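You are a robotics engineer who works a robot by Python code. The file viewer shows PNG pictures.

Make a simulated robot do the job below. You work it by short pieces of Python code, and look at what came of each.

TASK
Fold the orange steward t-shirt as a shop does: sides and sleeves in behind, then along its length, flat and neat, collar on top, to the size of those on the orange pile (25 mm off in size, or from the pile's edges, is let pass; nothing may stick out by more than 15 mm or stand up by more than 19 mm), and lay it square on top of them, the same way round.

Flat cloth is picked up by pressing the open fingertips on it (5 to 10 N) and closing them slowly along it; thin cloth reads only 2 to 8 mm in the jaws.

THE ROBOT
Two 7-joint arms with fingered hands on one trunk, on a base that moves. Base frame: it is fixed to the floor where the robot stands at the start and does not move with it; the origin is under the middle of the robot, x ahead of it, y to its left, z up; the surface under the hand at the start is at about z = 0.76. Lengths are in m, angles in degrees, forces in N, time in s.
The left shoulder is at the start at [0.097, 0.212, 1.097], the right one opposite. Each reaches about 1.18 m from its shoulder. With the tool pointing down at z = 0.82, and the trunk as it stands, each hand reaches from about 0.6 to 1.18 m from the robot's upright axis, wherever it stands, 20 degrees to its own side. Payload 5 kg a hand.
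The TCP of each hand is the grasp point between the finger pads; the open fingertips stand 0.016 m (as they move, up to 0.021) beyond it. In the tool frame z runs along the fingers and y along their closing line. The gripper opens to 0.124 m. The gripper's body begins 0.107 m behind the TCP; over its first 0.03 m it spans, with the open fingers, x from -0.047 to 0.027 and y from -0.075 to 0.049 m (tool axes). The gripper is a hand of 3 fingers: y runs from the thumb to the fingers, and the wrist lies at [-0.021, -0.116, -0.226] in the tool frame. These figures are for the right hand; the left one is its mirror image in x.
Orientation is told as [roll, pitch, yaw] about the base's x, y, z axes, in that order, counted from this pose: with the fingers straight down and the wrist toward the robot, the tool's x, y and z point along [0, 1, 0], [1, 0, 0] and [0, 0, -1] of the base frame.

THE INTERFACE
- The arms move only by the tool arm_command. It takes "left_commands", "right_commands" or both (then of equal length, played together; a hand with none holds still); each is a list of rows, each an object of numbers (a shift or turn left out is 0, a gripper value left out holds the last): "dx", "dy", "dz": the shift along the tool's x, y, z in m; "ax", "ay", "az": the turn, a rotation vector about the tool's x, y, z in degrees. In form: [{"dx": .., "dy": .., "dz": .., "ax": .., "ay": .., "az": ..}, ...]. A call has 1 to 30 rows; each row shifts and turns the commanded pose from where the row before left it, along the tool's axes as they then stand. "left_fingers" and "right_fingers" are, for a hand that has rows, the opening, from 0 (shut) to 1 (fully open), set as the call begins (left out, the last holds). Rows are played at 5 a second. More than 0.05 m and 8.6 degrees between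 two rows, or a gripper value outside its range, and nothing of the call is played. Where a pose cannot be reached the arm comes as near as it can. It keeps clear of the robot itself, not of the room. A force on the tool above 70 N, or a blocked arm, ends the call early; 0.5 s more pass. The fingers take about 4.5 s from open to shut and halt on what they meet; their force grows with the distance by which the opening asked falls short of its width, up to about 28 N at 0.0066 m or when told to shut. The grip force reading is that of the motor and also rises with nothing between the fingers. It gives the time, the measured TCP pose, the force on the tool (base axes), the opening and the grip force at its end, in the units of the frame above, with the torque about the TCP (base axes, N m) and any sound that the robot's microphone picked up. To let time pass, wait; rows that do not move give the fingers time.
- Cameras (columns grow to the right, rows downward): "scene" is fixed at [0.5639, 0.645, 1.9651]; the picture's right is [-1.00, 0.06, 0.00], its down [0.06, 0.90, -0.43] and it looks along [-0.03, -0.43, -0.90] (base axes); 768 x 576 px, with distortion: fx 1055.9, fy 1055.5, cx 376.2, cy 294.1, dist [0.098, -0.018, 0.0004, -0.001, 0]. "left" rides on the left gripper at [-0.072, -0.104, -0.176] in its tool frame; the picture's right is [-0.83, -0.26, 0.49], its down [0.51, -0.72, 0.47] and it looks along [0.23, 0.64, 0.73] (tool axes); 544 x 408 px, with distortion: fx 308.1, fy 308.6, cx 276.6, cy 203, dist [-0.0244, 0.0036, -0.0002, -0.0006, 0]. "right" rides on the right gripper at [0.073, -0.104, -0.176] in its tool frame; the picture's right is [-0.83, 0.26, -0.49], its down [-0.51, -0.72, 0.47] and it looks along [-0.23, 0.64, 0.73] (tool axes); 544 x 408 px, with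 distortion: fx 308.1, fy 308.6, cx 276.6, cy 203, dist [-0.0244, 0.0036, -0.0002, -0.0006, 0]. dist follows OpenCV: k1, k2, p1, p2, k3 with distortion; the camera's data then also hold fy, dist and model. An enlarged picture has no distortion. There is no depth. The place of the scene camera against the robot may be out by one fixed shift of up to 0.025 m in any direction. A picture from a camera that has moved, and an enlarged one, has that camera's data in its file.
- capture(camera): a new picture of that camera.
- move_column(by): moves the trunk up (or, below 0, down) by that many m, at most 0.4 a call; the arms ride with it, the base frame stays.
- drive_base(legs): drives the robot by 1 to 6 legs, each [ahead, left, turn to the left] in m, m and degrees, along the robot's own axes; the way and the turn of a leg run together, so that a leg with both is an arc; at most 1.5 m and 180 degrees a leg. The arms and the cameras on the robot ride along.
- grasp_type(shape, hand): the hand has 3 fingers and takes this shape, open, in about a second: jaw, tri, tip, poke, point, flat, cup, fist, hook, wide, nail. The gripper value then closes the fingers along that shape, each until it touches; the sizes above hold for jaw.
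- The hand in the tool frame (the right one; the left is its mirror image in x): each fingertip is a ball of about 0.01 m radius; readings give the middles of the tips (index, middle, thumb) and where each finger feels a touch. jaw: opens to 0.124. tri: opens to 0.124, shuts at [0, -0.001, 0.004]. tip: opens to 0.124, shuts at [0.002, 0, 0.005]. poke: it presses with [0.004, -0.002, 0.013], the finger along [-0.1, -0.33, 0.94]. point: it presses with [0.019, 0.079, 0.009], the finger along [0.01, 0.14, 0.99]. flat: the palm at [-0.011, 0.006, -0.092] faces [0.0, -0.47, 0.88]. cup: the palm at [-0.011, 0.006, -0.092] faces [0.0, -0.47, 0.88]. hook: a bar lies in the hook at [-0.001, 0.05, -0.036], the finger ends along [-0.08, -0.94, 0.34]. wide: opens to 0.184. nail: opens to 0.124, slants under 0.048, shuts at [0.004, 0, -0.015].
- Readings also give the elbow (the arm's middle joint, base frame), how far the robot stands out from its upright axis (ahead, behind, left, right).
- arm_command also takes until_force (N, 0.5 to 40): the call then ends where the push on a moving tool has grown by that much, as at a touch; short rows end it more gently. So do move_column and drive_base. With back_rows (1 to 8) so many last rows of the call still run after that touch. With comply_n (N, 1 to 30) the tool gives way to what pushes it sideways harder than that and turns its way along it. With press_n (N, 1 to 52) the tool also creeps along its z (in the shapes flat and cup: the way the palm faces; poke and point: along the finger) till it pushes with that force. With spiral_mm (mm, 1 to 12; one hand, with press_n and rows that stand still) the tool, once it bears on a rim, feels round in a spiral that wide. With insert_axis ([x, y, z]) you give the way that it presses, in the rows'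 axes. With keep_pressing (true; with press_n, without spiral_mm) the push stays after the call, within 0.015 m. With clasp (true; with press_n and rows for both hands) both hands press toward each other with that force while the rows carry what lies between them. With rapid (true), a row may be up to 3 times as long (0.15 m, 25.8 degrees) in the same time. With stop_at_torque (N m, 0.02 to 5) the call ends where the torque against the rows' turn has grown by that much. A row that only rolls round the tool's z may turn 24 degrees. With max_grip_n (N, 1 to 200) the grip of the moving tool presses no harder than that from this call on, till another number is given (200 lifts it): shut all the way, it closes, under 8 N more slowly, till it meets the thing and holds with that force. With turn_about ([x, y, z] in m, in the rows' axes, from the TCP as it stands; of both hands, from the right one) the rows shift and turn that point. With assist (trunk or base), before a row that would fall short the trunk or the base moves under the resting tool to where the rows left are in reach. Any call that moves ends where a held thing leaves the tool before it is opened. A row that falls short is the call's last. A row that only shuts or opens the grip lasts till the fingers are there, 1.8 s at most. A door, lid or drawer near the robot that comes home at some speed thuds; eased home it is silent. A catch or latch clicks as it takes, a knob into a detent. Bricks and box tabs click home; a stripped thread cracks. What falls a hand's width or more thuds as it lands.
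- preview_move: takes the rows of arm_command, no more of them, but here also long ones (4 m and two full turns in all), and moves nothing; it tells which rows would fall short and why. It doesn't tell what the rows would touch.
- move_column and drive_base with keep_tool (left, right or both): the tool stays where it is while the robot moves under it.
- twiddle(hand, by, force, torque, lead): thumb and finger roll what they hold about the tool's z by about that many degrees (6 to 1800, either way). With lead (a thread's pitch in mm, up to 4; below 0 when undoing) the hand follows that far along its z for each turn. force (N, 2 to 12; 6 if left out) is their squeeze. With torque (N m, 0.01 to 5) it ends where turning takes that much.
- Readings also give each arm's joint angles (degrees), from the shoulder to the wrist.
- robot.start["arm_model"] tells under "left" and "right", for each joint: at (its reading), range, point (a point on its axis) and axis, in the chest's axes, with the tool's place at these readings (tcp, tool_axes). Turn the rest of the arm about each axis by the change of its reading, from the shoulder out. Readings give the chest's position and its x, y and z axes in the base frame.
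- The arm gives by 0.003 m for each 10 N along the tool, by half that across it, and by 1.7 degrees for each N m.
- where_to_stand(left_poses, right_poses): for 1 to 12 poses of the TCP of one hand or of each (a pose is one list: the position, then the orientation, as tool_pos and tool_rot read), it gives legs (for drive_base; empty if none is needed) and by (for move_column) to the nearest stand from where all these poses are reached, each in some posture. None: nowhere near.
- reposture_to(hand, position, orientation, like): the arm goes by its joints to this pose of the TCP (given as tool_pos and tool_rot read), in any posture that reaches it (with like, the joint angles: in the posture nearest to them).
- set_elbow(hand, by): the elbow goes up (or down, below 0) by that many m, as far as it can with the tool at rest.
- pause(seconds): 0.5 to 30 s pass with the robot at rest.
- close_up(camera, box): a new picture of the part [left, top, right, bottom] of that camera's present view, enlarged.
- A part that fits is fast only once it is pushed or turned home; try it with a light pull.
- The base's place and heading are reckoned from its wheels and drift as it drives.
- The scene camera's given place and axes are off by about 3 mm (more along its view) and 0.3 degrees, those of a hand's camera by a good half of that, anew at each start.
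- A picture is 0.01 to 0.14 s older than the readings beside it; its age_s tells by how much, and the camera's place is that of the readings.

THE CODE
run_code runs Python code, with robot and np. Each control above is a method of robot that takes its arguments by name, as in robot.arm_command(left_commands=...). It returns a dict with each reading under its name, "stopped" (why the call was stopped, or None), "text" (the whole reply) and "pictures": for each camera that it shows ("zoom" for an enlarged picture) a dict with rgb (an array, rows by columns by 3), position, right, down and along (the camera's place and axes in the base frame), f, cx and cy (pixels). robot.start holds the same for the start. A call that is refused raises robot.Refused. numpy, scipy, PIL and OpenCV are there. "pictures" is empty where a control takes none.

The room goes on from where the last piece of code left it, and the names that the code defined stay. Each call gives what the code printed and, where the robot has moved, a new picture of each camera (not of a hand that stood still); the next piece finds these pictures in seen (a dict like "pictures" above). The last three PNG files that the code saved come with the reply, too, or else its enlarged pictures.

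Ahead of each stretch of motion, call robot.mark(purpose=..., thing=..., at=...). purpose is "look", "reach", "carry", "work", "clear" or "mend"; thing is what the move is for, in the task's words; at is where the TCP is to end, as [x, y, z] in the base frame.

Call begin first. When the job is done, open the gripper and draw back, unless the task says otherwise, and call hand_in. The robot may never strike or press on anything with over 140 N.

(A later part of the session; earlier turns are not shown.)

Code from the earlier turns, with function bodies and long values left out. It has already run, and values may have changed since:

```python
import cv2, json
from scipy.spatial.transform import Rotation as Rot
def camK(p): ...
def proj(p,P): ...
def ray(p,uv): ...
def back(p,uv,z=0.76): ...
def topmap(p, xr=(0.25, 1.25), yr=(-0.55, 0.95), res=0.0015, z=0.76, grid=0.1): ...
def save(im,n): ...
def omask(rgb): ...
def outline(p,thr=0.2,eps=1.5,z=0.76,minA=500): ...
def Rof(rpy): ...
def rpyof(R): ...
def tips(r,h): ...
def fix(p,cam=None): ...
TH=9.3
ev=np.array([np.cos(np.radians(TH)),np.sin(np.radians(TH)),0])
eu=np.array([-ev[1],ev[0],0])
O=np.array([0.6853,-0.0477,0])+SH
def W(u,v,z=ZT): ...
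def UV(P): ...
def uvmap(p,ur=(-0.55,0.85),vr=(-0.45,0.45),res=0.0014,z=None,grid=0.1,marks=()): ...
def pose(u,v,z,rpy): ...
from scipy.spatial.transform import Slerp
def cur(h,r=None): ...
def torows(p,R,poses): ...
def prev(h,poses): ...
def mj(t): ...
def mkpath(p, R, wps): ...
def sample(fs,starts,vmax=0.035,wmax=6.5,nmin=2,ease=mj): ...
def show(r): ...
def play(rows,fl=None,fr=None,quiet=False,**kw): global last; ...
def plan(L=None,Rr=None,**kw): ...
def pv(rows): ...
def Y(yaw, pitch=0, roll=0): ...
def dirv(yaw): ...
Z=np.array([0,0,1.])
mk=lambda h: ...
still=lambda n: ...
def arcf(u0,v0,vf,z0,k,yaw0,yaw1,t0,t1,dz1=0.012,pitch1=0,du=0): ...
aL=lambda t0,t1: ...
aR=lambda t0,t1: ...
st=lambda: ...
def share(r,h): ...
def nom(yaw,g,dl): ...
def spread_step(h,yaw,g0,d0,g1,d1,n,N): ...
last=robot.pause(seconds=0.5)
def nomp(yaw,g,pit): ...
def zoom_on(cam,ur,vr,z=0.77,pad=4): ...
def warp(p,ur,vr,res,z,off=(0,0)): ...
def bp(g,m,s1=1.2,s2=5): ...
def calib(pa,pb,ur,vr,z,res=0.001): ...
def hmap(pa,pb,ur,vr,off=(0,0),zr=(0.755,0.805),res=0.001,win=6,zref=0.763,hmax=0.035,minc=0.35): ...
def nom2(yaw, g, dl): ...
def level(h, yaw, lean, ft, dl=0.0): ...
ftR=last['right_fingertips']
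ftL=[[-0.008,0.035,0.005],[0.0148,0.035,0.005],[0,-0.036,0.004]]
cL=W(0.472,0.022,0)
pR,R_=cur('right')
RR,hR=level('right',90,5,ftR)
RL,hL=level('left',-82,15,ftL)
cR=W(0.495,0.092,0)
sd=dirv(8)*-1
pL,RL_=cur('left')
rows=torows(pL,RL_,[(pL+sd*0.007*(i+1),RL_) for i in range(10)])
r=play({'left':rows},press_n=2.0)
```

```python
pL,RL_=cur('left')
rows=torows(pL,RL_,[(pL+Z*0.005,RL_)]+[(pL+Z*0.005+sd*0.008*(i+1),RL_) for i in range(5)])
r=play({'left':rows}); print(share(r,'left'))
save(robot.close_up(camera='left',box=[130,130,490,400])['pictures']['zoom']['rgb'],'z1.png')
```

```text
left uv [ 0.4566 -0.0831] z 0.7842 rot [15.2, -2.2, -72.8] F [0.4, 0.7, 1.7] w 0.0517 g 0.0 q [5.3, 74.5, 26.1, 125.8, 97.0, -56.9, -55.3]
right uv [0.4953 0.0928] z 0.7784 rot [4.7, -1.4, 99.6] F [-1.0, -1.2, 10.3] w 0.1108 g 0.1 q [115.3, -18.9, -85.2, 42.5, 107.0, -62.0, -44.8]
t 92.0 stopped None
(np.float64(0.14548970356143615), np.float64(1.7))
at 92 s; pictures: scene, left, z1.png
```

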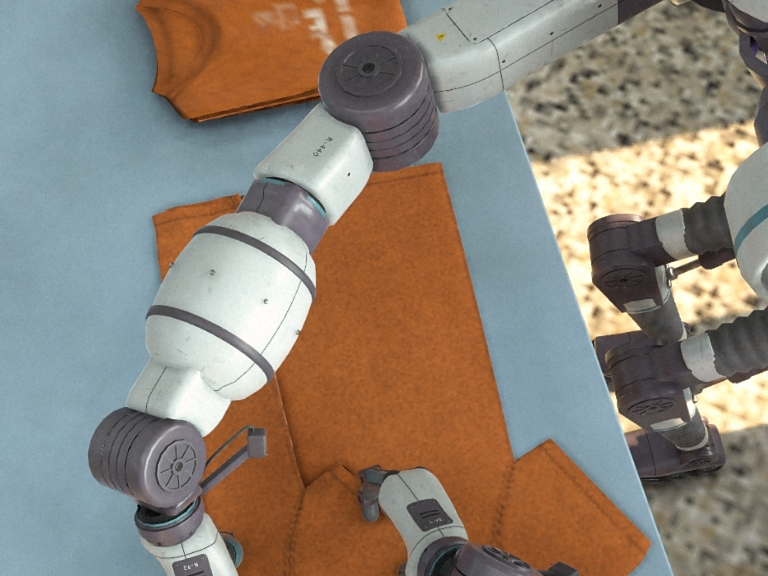

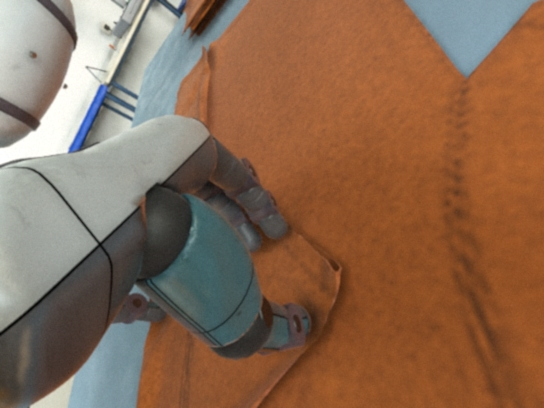

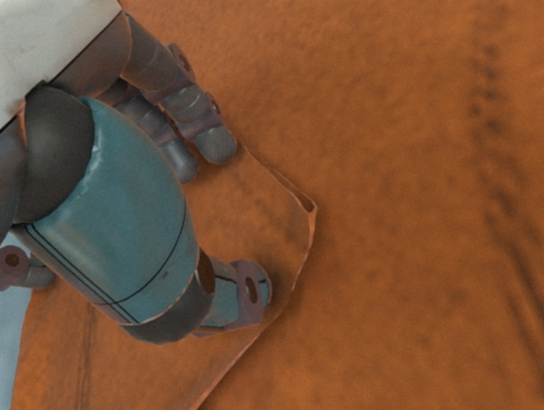

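```python
pR,R_=cur('right'); pL,RL_=cur('left')
tL=W(0.56,-0.15,0.90); tR=W(0.04,-0.10,0.89)
rows=plan([(pL+Z*0.045-ev*0.01,RL_),(tL,Y(-40))],[(pR+Z*0.05-eu*0.01,R_),(W(0.28,0.02,0.89),Y(60)),(tR,Y(15))],vmax=0.04)
if pv(rows):
    robot.mark(purpose='reach',thing='near sleeve and near hem corner of the orange t-shirt',at=[float(a) for a in W(0.52,-0.34,0.785)])
    r=play(rows)
save(uvmap(robot.capture(camera='scene')['pictures']['scene'],ur=(-0.1,0.6),vr=(-0.42,0.2),res=0.0008,z=0.765,grid=0.05),'z1.png')
save(uvmap(robot.capture(camera='left')['pictures']['left'],ur=(0.1,0.8),vr=(-0.42,0.2),res=0.0008,z=0.772,grid=0.05),'z2.png')
ur,vr=(0.0,0.55),(-0.2,0.15)
pa=zoom_on('scene',ur,vr); pb=zoom_on('left',ur,vr)
off,c=calib(pa,pb,(0.25,0.35),(-0.14,-0.05),0.763); print(off,c)
im,H,c=hmap(pa,pb,ur,vr,off); save(cv2.resize(im,None,fx=1.6,fy=1.6),'z3.png')
```

```text
24 rows: every row is in reach
left uv [ 0.5611 -0.1501] z 0.8992 rot [0.2, -0.2, -30.8] F [0.5, 0.3, 0.0] w 0.0515 g 0.1 q [0.5, 60.6, 57.8, 131.0, 91.0, -82.7, -12.0]
right uv [ 0.0413 -0.1013] z 0.8885 rot [-0.5, 0.4, 23.7] F [0.1, 0.1, 0.3] w 0.1182 g 0.2 q [136.7, 44.6, -98.8, 134.7, 59.6, -70.9, 73.3]
t 100.1 stopped None
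(np.float64(-0.0020736213102936743), np.float64(0.007612127870321274)) 0.8490719
at 100 s; pictures: scene, right, left, z1.png, z2.png, z3.png
```

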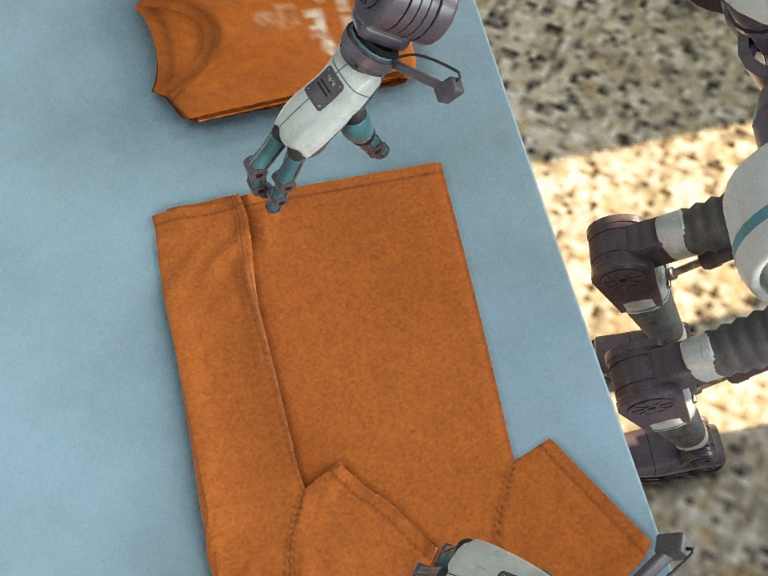

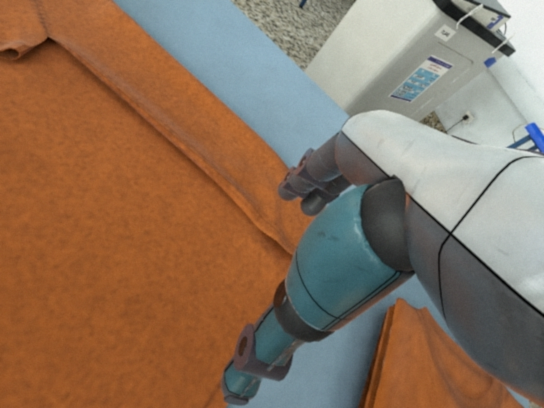

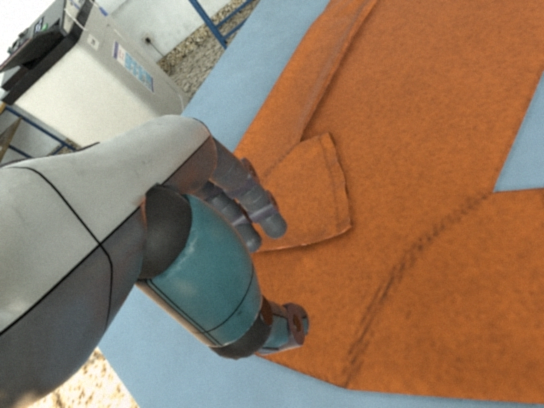

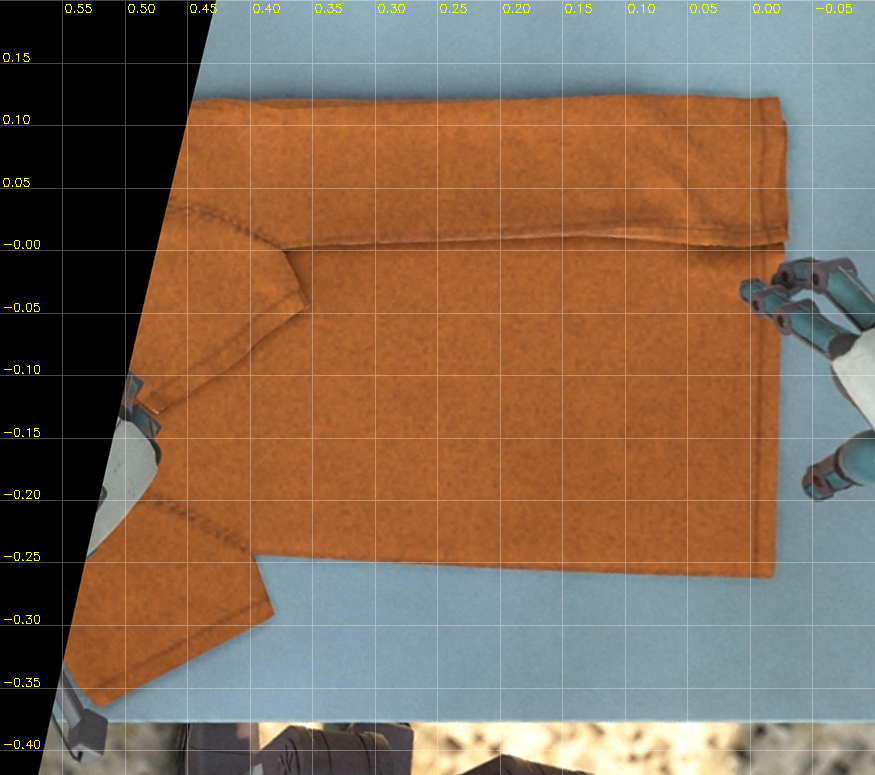

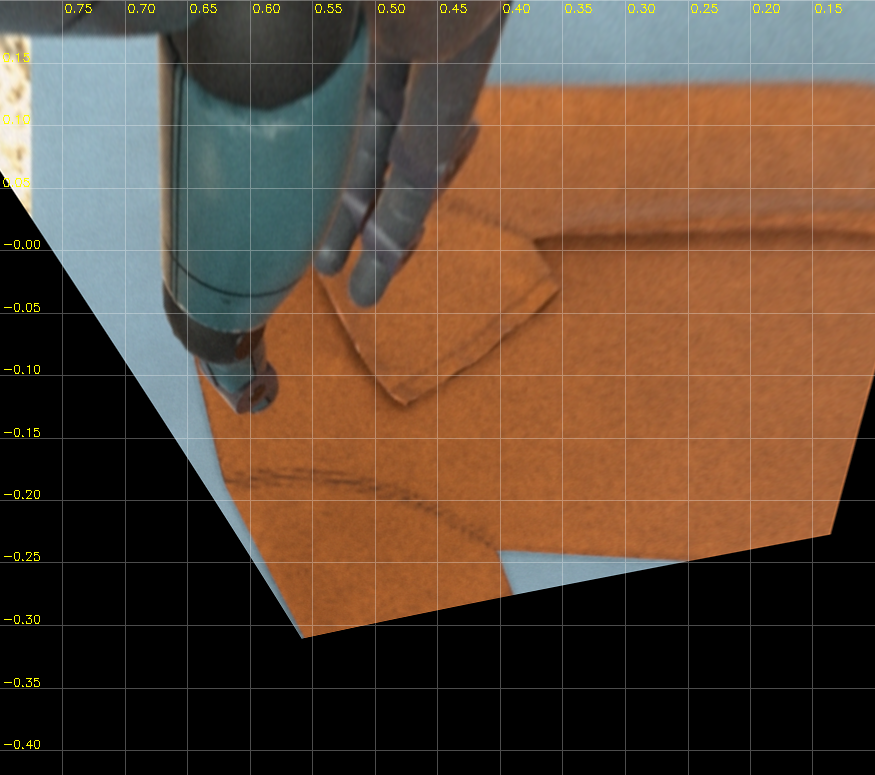

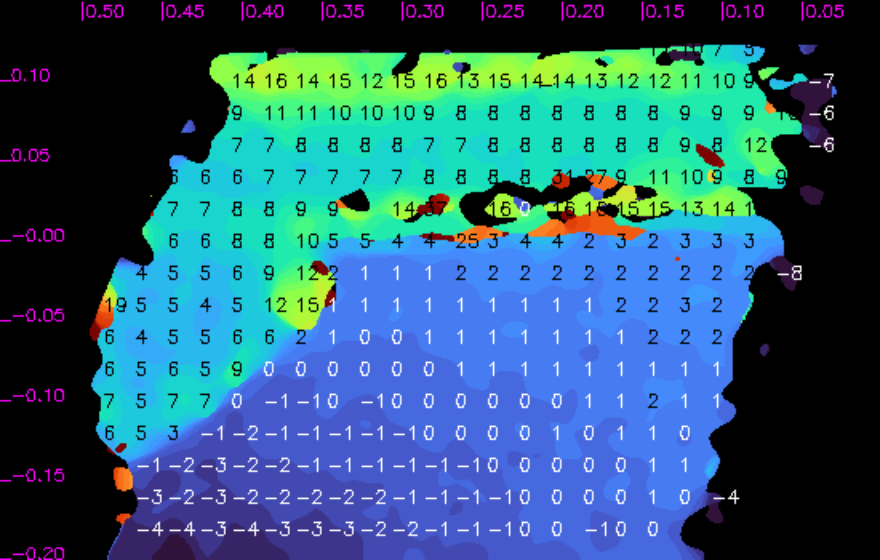

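```python
D=0.05
cR=W(0.008,-0.262+0.005+D/2,0); cL=W(0.521,-0.364+0.005,0)+dirv(-15)*(0.007+D/2)
Lp=[list(cL+Z*0.783)+[0,0,TH-15],list(W(0.51,-0.167,0.91))+[0,0,TH],list(W(0.51,0.0,0.80))+[0,0,TH+10]]
Rp=[list(cR+Z*0.777)+[0,0,TH],list(W(0.008,-0.16,0.83))+[0,0,TH],list(W(0.008,-0.09,0.79))+[0,0,TH]]
print(robot.where_to_stand(left_poses=Lp,right_poses=Rp)['text'])
robot.mark(purpose='reach',thing='near sleeve and near hem corner of the orange t-shirt',at=[float(a) for a in cL+Z*0.785])
last=robot.move_column(by=0.23,keep_tool='both'); print(last['text'])
print(prev('left',Lp)); print(prev('right',Rp))
```

```text
legs: []
by: 0.2
time_s: 104.2
left_tool_pos: [0.4633, 0.4846, 0.8975]
left_tool_rot: [0.0, 0.2, -30.8]
left_contact_force: [0.0, 0.7, -0.4]
left_ft_torque: [-0.13, 0.0, -0.03]
left_gripper_width: 0.0515
left_grip_force: 0.0
left_shape: jaw
left_fingertips: [[-0.0096, 0.0349, 0.0054], [0.0157, 0.0358, 0.0054], [0.0003, -0.0373, 0.003]]
left_joint angles: [-9.8, 50.7, 26.5, 119.5, 71.3, -67.3, -24.5]
left_elbow: [-0.0619, 0.5919, 1.0569]
right_tool_pos: [0.5945, -0.0204, 0.8866]
right_tool_rot: [-0.3, 0.5, 23.6]
right_contact_force: [0.0, -0.1, 0.0]
right_ft_torque: [0.01, -0.01, 0.01]
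right_gripper_width: 0.1182
right_grip_force: 0.1
right_shape: jaw
right_fingertips: [[0.0091, 0.0711, 0.0041], [-0.0151, 0.0708, 0.0049], [0.0, -0.0731, 0.003]]
right_joint angles: [103.8, 38.5, -115.9, 120.1, 33.1, -55.8, 81.4]
right_elbow: [0.434, -0.485, 1.2921]
trunk travel left (down, up): [-0.515, 0.048]
robot x, y, heading: [0.0004, 0.0008, -0.1]
stands out: [0.69, 0.26, 0.68, 0.58]
chest position: [0.0219, -0.0001, 1.3364]
chest axes: [[0.956, -0.0001, -0.2934], [0.0001, 1.0, 0.0], [0.2934, -0.0001, 0.956]]
every row is in reach
left fingertips at the last pose, as now bent (base frame): [[0.657, 0.461, 0.797], [0.649, 0.485, 0.797], [0.586, 0.446, 0.799]]
every row is in reach
right fingertips at the last pose, as now bent (base frame): [[0.682, -0.03, 0.788], [0.686, -0.055, 0.787], [0.541, -0.063, 0.79]]
at 104 s; pictures: scene
```

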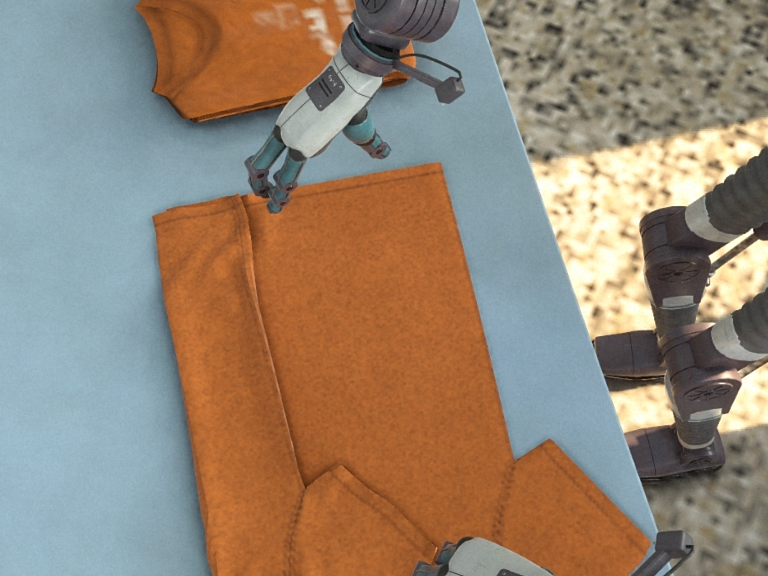

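```python
rows=plan([(cL+Z*0.85+ev*0.03,Y(-18)),(cL+Z*0.805,Y(-15))],[(cR+Z*0.85+ev*0.02,Y(2)),(cR+Z*0.80,Y(0))],vmax=0.025,nmin=14)
if pv(rows): r=play(rows,fl=0.03/0.124,fr=0.03/0.124)
mk=lambda h:[tuple(a) for a in UV(tips(last,h))]
cp=lambda c:robot.capture(camera=c)['pictures'][c]
a=uvmap(cp('left'),ur=(0.36,0.62),vr=(-0.42,-0.20),res=0.0006,z=0.769,grid=0.05,marks=mk('left'))
b=uvmap(cp('right'),ur=(-0.08,0.18),vr=(-0.35,-0.13),res=0.0006,z=0.764,grid=0.05,marks=mk('right'))
save(np.concatenate([a[:366],b[:366]],1),'z1.png')
save(robot.close_up(camera='scene',box=[360,100,480,190])['pictures']['zoom']['rgb'],'z2.png')
print(np.round(mk('left'),4),np.round(mk('right'),4),r['left_fingertips'],r['right_fingertips'])
```

```text
14 rows: every row is in reach
left uv [ 0.5132 -0.3274] z 0.8061 rot [-0.2, -0.4, -5.7] F [0.7, 0.8, -0.2] w 0.0301 g 0.2 q [-30.7, 22.6, 29.0, 137.2, 41.2, -58.7, -8.1]
right uv [ 0.0073 -0.2313] z 0.8019 rot [-0.1, -0.1, 9.6] F [0.1, 0.0, 0.1] w 0.0292 g 0.1 q [89.8, 43.7, -119.6, 130.4, 12.1, -72.3, 101.3]
t 107.4 stopped None
[[ 0.5    -0.306 ]
 [ 0.5207 -0.2991]
 [ 0.5195 -0.3523]] [[ 0.0165 -0.2081]
 [-0.0087 -0.2073]
 [ 0.0076 -0.2569]] [[-0.0072, 0.024, 0.006], [0.0146, 0.0253, 0.0043], [-0.0003, -0.0257, 0.0026]] [[0.0091, 0.0232, 0.0053], [-0.0161, 0.0239, 0.0057], [0.0005, -0.0256, 0.0027]]
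at 107 s; pictures: scene, right, left, z1.png, z2.png
```

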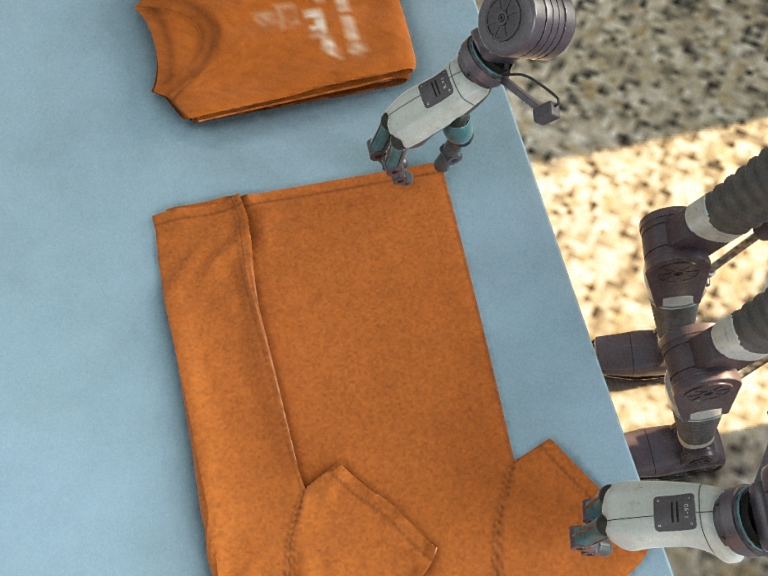

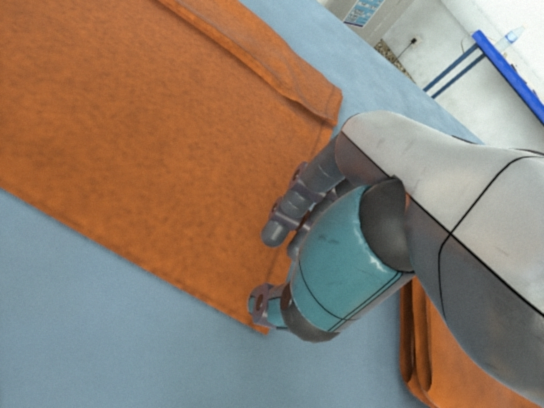

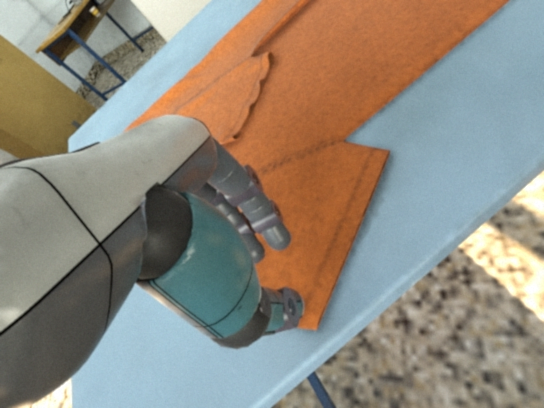

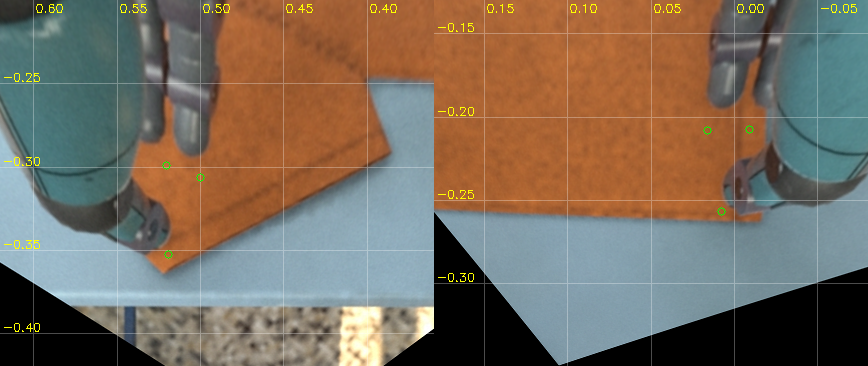

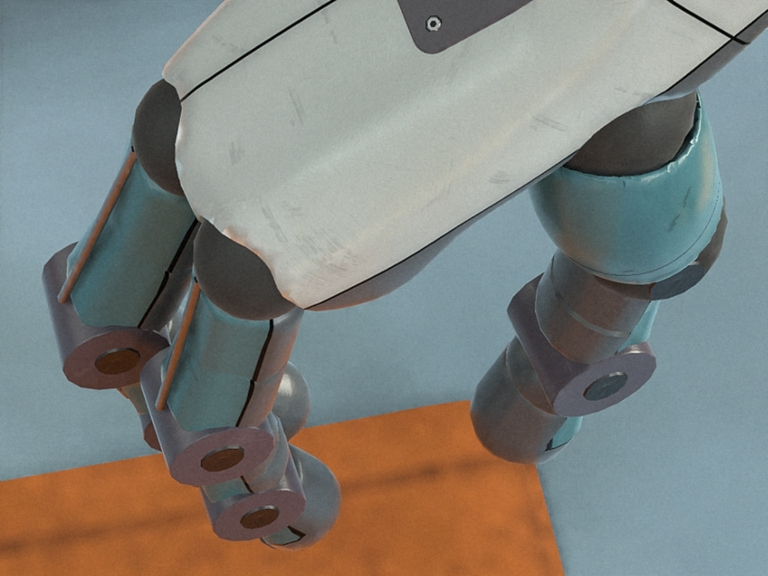

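```python
RL,hL=level('left',-15,0,last['left_fingertips'],-0.0003); RR,hR=level('right',0,0,last['right_fingertips'],-0.0003)
cL=cL-ev*0.003
rows=plan([(cL+Z*(0.768+hL+0.002),RL)],[(cR+Z*(0.763+hR+0.002),RR)],vmax=0.012)
r=play(rows)
r=play({'left':still(5),'right':still(5)},press_n=7); print(share(r,'left'),share(r,'right'))
```

```text
left uv [ 0.5117 -0.3317] z 0.7852 rot [-0.1, -4.1, -5.9] F [0.4, 0.3, -0.1] w 0.0303 g 0.1 q [-32.6, 20.3, 27.9, 135.0, 41.8, -51.2, -12.3]
right uv [ 0.0078 -0.2321] z 0.7797 rot [0.2, -3.8, 9.4] F [-0.6, -0.4, 2.5] w 0.0292 g 0.0 q [85.9, 43.5, -120.0, 128.9, 4.3, -72.9, 103.6]
t 108.3 stopped None
left uv [ 0.5117 -0.3313] z 0.7792 rot [0.0, -3.9, -5.8] F [-0.2, 0.0, 7.3] w 0.0303 g 0.0 q [-32.3, 20.2, 27.3, 134.3, 41.4, -51.0, -12.5]
right uv [ 0.0083 -0.2325] z 0.7798 rot [0.2, -3.5, 9.4] F [-0.7, -0.9, 9.1] w 0.0277 g 0.0 q [85.9, 43.5, -119.8, 128.8, 4.7, -72.8, 103.5]
t 109.5 stopped None
(np.float64(1.3034786512321221), np.float64(7.3)) (np.float64(1.1702386982848143), np.float64(9.1))
at 110 s; pictures: scene, right, left
```

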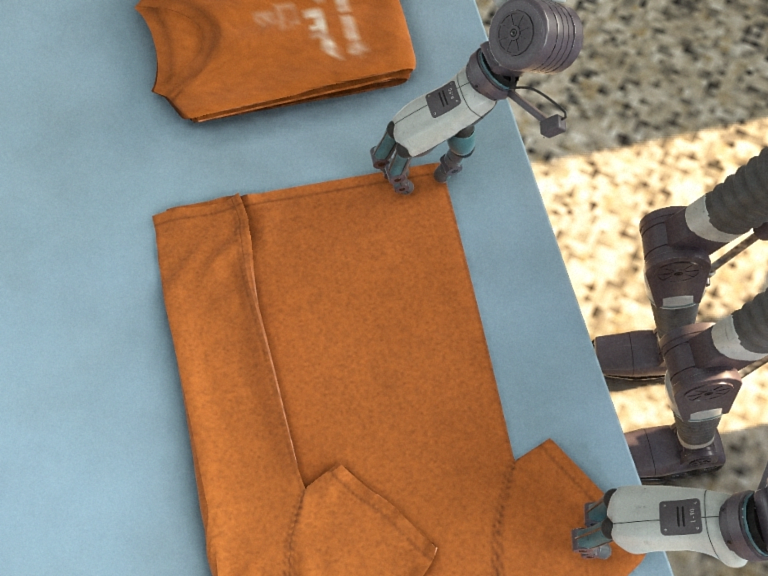

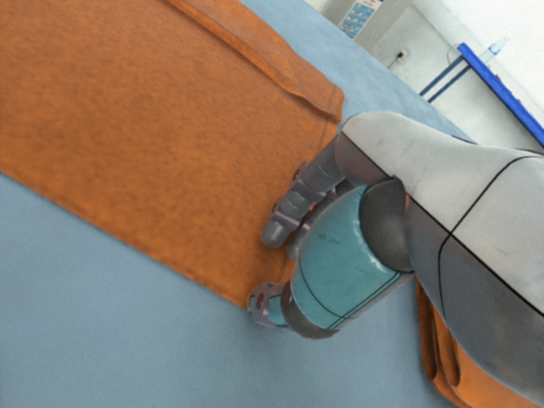

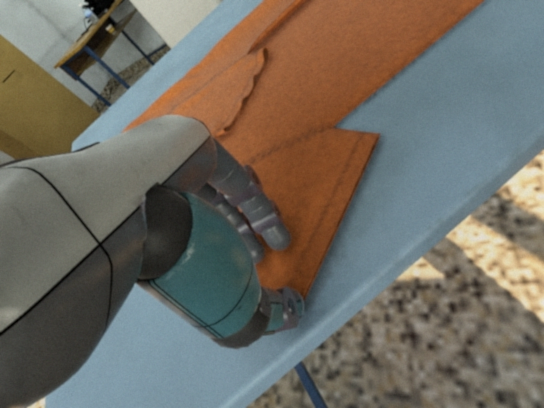

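```python
def retilt(h,R1,n,piv):
    p,R=cur(h); sl=Slerp([0,1],Rot.from_matrix([R,R1])); c=p+R@np.array(piv)
    return torows(p,R,[(c-sl((i+1)/n).as_matrix()@np.array(piv),sl((i+1)/n).as_matrix()) for i in range(n)])
r=play({'left':retilt('left',Y(-15,0.5),2,[0,-0.025,0.014])+still(2),'right':retilt('right',Y(0,0.7),2,[0,-0.025,0.014])+still(2)},press_n=7)
sL,sR=share(r,'left'),share(r,'right'); print(sL,sR)
if 0.1<sL[0]<0.95 and 0.1<sR[0]<0.95:
    robot.mark(purpose='work',thing='pinch the near sleeve and hem corner of the orange t-shirt',at=[float(a) for a in cL+dirv(-15)*0.015+Z*0.779])
    cl=[dict(dy=0.0026) for _ in range(6)]+still(3)
    r=play({'left':cl,'right':cl},fl=0,fr=0,press_n=7)
    print(r['left_fingertips'],r['right_fingertips'])
    for c in('left','right'): save(robot.close_up(camera=c,box=[172,190,372,340])['pictures']['zoom']['rgb'],'z_%s.png'%c)
    save(robot.close_up(camera='scene',box=[360,130,480,220])['pictures']['zoom']['rgb'],'z2.png')
```

```text
left uv [ 0.5116 -0.3301] z 0.7781 rot [0.0, -0.7, -5.8] F [0.6, 1.4, 4.4] w 0.0309 g 0.0 q [-30.7, 21.4, 26.8, 134.5, 39.8, -55.4, -10.1]
right uv [ 0.0076 -0.2307] z 0.7782 rot [-0.1, -1.1, 9.3] F [0.1, 0.0, 6.2] w 0.0303 g 0.1 q [86.7, 43.2, -119.4, 128.2, 8.5, -72.0, 102.0]
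t 110.5 stopped None
(np.float64(1.0284571678107604), np.float64(4.4)) (np.float64(1.0188928173460878), np.float64(6.2))
at 111 s; pictures: scene, left
```

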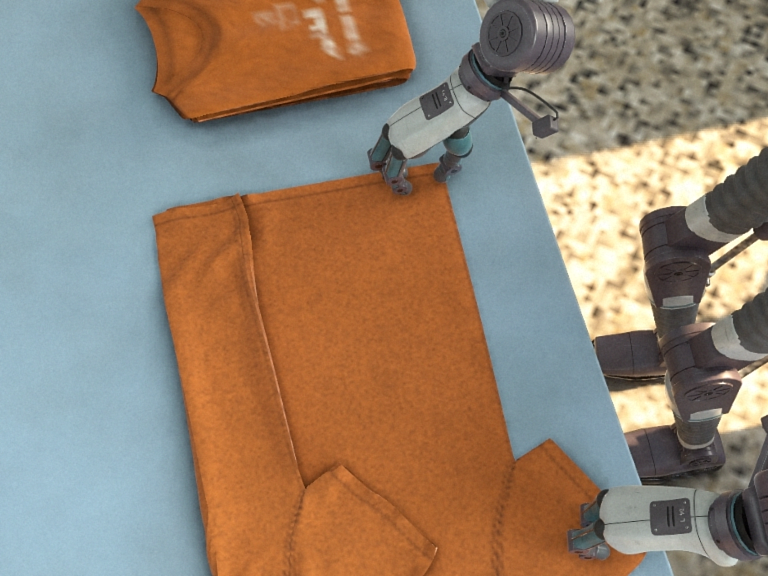

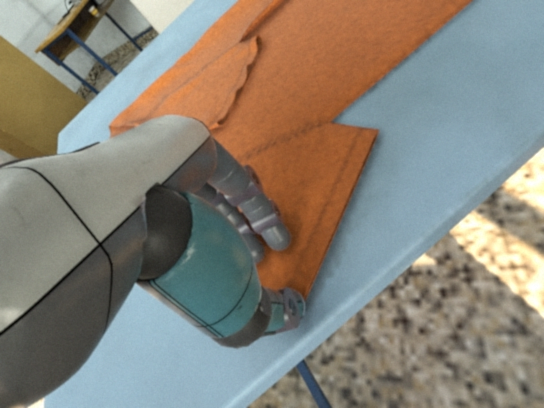

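```python
r=play({'left':retilt('left',Y(-15,-1.0),1,[0,-0.025,0.014])+still(3),'right':retilt('right',Y(0,-0.6),1,[0,-0.025,0.014])+still(3)},press_n=8)
sL,sR=share(r,'left'),share(r,'right'); print(sL,sR,r['left_ft_torque'],r['right_ft_torque'])
if 0.05<sL[0]<0.95 and 0.05<sR[0]<0.95:
    robot.mark(purpose='work',thing='pinch the near sleeve and hem corner of the orange t-shirt',at=[float(a) for a in cL+dirv(-15)*0.015+Z*0.779])
    cl=[dict(dy=0.0026) for _ in range(6)]+still(3)
    r=play({'left':cl,'right':cl},fl=0,fr=0,press_n=8)
    print(r['left_fingertips'],r['right_fingertips'])
    for c in('left','right'): save(robot.close_up(camera=c,box=[172,190,372,340])['pictures']['zoom']['rgb'],'z_%s.png'%c)
    save(robot.close_up(camera='scene',box=[360,130,480,220])['pictures']['zoom']['rgb'],'z2.png')
```

```text
left uv [ 0.5111 -0.3289] z 0.7782 rot [0.0, 0.9, -5.6] F [-0.4, 1.6, 9.5] w 0.0277 g 0.0 q [-29.7, 21.9, 26.3, 134.6, 38.7, -57.9, -8.7]
right uv [ 0.008  -0.2298] z 0.7778 rot [0.3, 0.3, 9.3] F [-0.3, -0.5, 7.0] w 0.0316 g 0.1 q [87.1, 43.2, -119.0, 127.7, 10.6, -70.9, 101.3]
t 111.7 stopped None
(np.float64(0.36858011956484893), np.float64(9.5)) (np.float64(0.16778064914899976), np.float64(7.0)) [-0.13, -0.04, -0.06] [-0.01, -0.11, 0.0]
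left uv [ 0.507  -0.3149] z 0.7778 rot [0.0, 1.0, -5.6] F [-0.9, -0.3, 8.9] w 0.0 g 28.0 q [-27.4, 22.6, 25.3, 133.9, 37.9, -59.3, -7.6]
right uv [ 0.0085 -0.2154] z 0.778 rot [0.3, 0.7, 9.4] F [-0.3, 1.0, 6.0] w 0.0 g 27.7 q [87.5, 42.8, -117.9, 126.1, 12.6, -69.5, 100.1]
t 113.9 stopped None
[[-0.008, 0.0062, 0.0056], [0.0149, 0.004, 0.0034], [0.0014, -0.0114, 0.0033]] [[0.0087, 0.0028, 0.0052], [-0.0149, 0.004, 0.0047], [-0.0012, -0.0132, 0.0038]]
at 114 s; pictures: scene, right, left, z_left.png, z_right.png, z2.png
```

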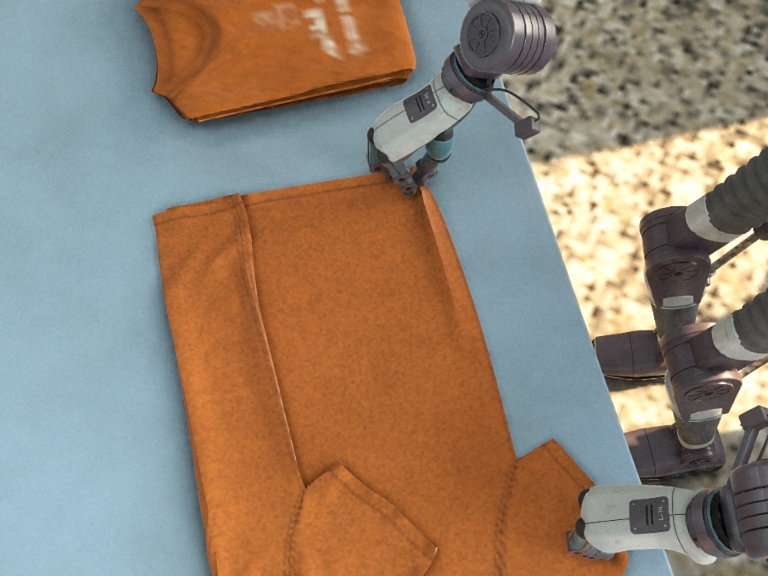

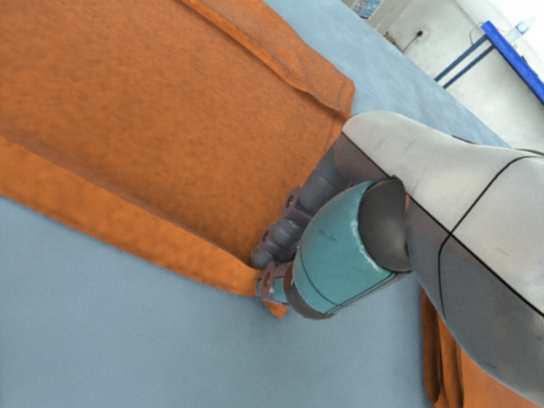

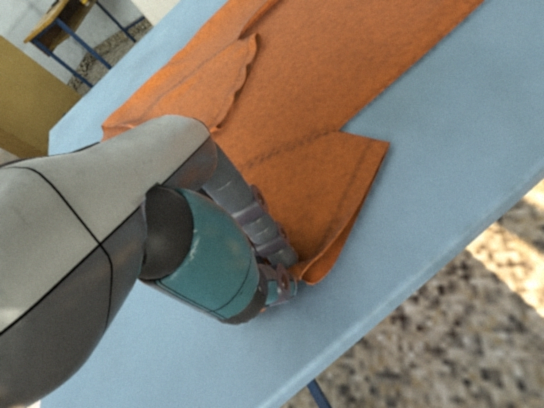

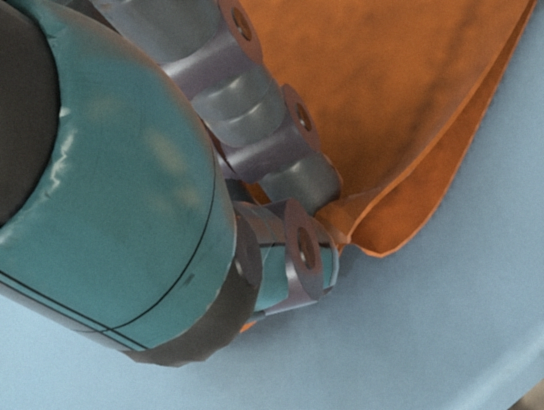

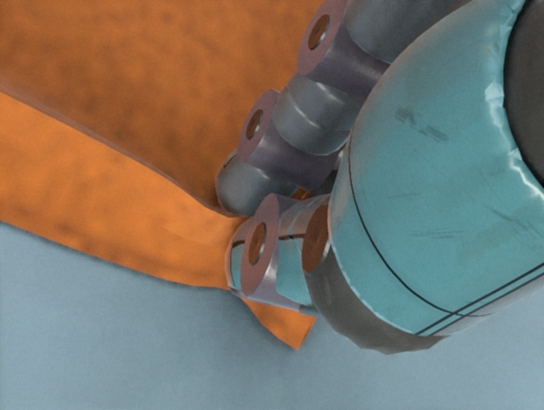

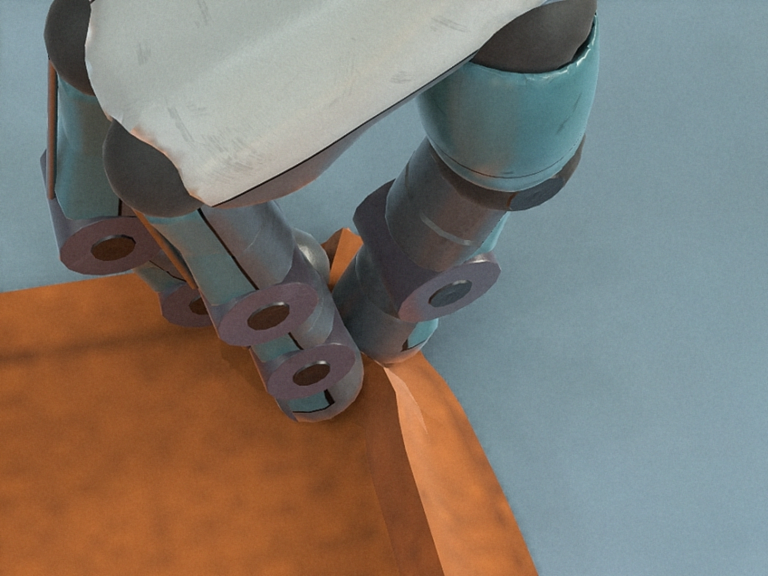

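```python
aL=arcf(0.507,-0.315,-0.167,0.778,0.8,-15,10,0,1,dz1=0.024,pitch1=-15)
aR=arcf(0.0085,-0.2154,-0.160,0.778,0.85,0,0,0,1,dz1=0.014,pitch1=-15)
rows=sample({'left':aL,'right':aR},st(),vmax=0.032)
if pv(rows):
    robot.mark(purpose='work',thing='fold the near side and sleeve of the orange t-shirt in',at=[float(a) for a in aL(1)[0]])
    r=play(rows)
    save(uvmap(cp('scene'),ur=(-0.1,0.6),vr=(-0.3,0.2),res=0.0008,z=0.767,grid=0.05),'z1.png')
    save(uvmap(cp('left'),ur=(0.1,0.8),vr=(-0.3,0.2),res=0.0008,z=0.772,grid=0.05),'z2.png')
```

```text
22 rows: every row is in reach
left uv [ 0.5084 -0.0184] z 0.798 rot [0.3, 14.8, 19.3] F [0.4, 0.7, 0.2] w 0.0 g 28.1 q [22.7, 33.2, 2.7, 103.5, 25.4, -88.0, 23.2]
right uv [ 0.008  -0.1038] z 0.7894 rot [-0.2, 14.6, 9.2] F [-0.1, 0.6, 0.7] w 0.0 g 27.8 q [96.0, 35.5, -114.0, 108.1, 45.6, -59.3, 81.4]
t 118.6 stopped None
at 119 s; pictures: scene, right, left, z1.png, z2.png
```

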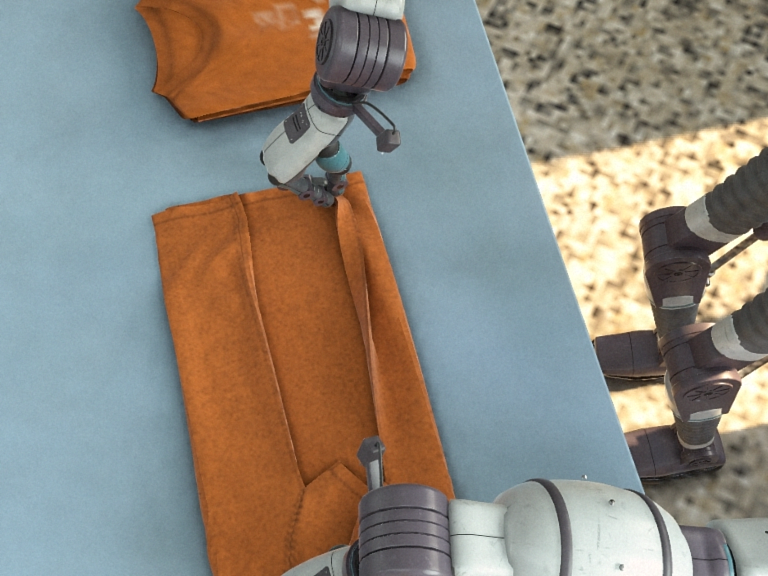

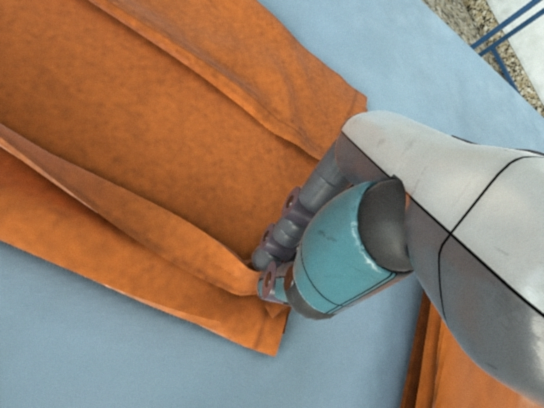

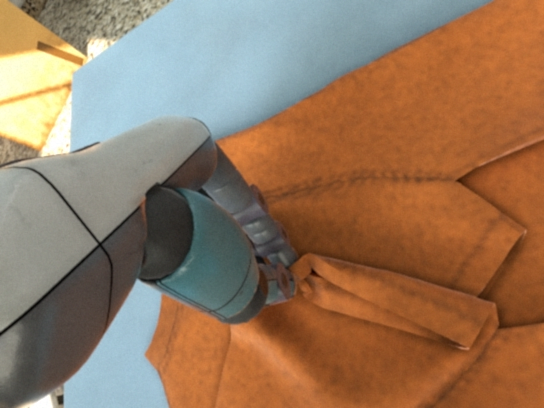

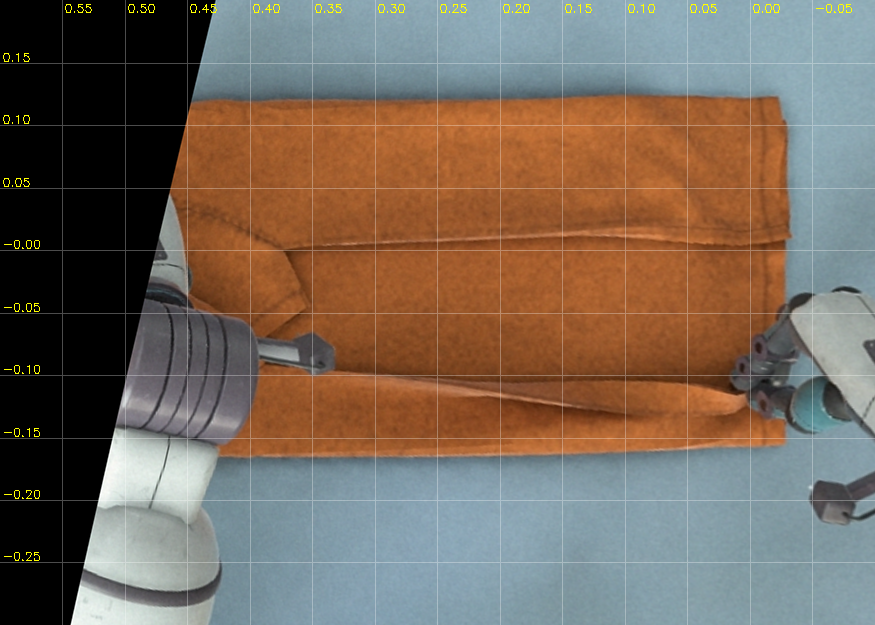

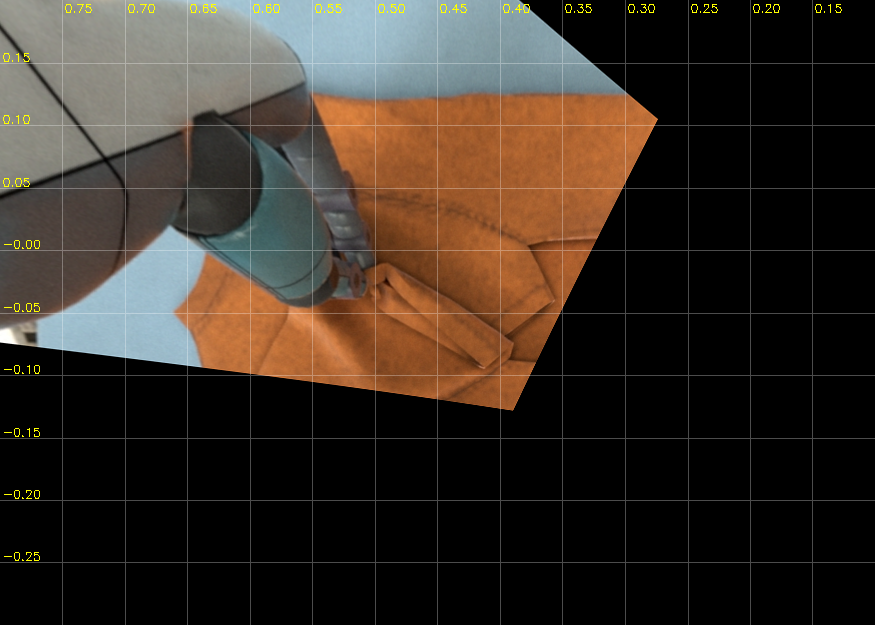

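```python
pL,RL_=cur('left'); pR,RR_=cur('right')
rows=plan([(pL+ev*0.023+Z*0.004,RL_),(pL+ev*0.044,RL_)],[(pR+ev*0.013+Z*0.003,RR_),(pR+ev*0.026+Z*0.001,RR_)],vmax=0.012)
r=play(rows)
save(uvmap(cp('scene'),ur=(-0.1,0.6),vr=(-0.3,0.2),res=0.0008,z=0.767,grid=0.05),'z1.png')
save(uvmap(cp('left'),ur=(0.1,0.8),vr=(-0.3,0.2),res=0.0008,z=0.768,grid=0.05),'z2.png')
```

```text
left uv [0.5081 0.0258] z 0.7984 rot [0.2, 14.8, 19.3] F [-0.3, 0.6, 0.1] w 0.0 g 27.9 q [28.6, 32.6, 0.2, 96.7, 24.9, -86.9, 21.7]
right uv [ 0.008  -0.0787] z 0.7895 rot [-0.3, 14.7, 9.2] F [-0.1, 0.3, 0.6] w 0.0 g 27.9 q [96.4, 33.9, -113.8, 104.3, 48.0, -57.7, 79.1]
t 120.3 stopped None
at 121 s; pictures: scene, right, left, z1.png, z2.png
```

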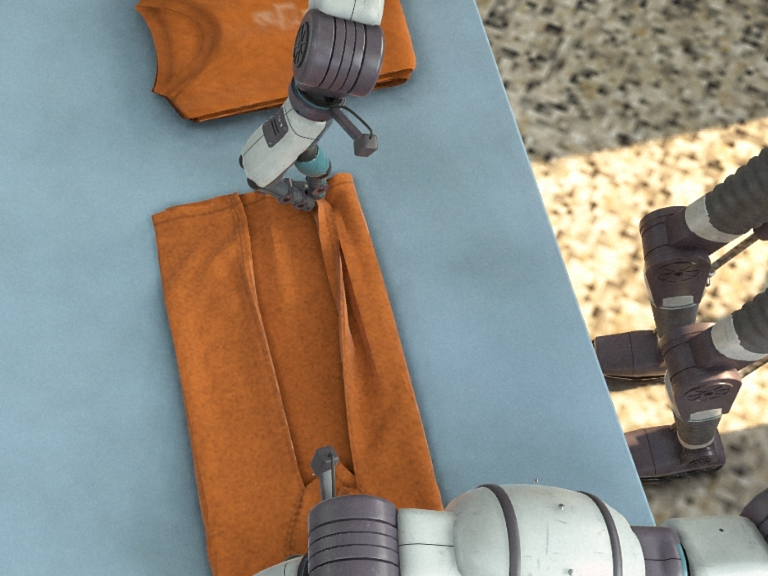

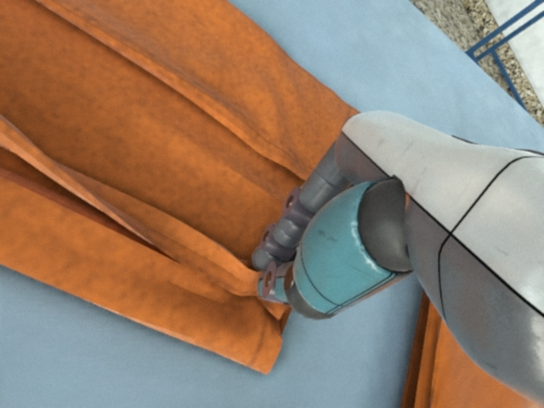

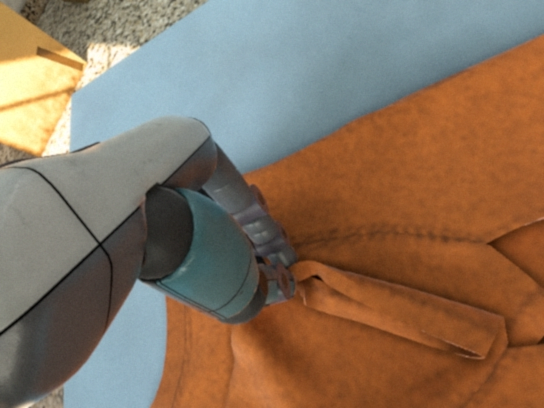

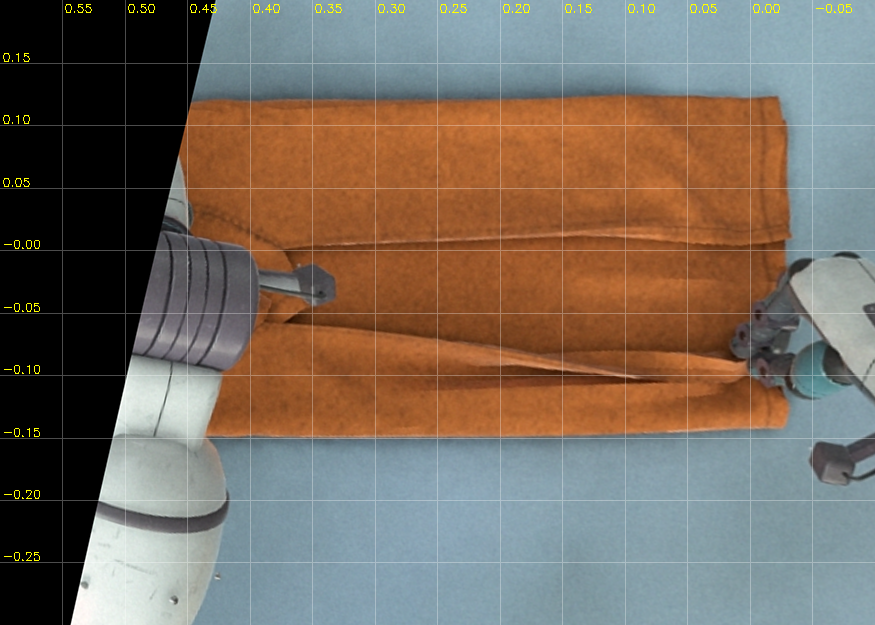

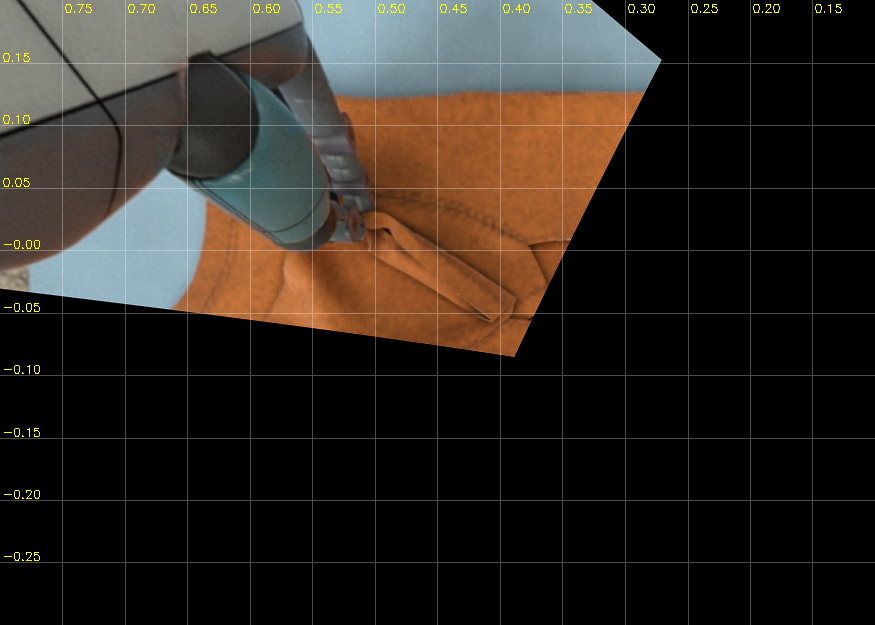

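```python
pL,RL_=cur('left'); pR,RR_=cur('right')
robot.mark(purpose='clear',thing='let go of the near flap of the orange t-shirt',at=[float(a) for a in pL])
rows=plan([(pL+Z*0.003,Y(10,0))],[(pR+Z*0.003,Y(0,0))],nmin=8,ease=lambda t:t)
r=play(rows,fl=0.36,fr=0.36)
save(robot.close_up(camera='left',box=[200,170,520,408])['pictures']['zoom']['rgb'],'z1.png')
save(robot.close_up(camera='right',box=[60,150,380,390])['pictures']['zoom']['rgb'],'z2.png')
save(robot.close_up(camera='scene',box=[240,150,440,300])['pictures']['zoom']['rgb'],'z3.png')
```

```text
left uv [0.5081 0.0259] z 0.8016 rot [-0.1, 0.2, 19.3] F [0.4, 0.7, 0.2] w 0.0428 g 0.0 q [20.3, 31.4, 3.2, 104.6, 17.8, -73.5, 24.4]
right uv [ 0.0075 -0.0783] z 0.794 rot [0.1, 0.3, 9.2] F [0.2, -0.1, 0.1] w 0.0457 g 0.0 q [92.6, 37.5, -113.4, 111.4, 24.6, -60.2, 92.0]
t 123.0 stopped None
at 123 s; pictures: scene, right, left, z1.png, z2.png, z3.png
```

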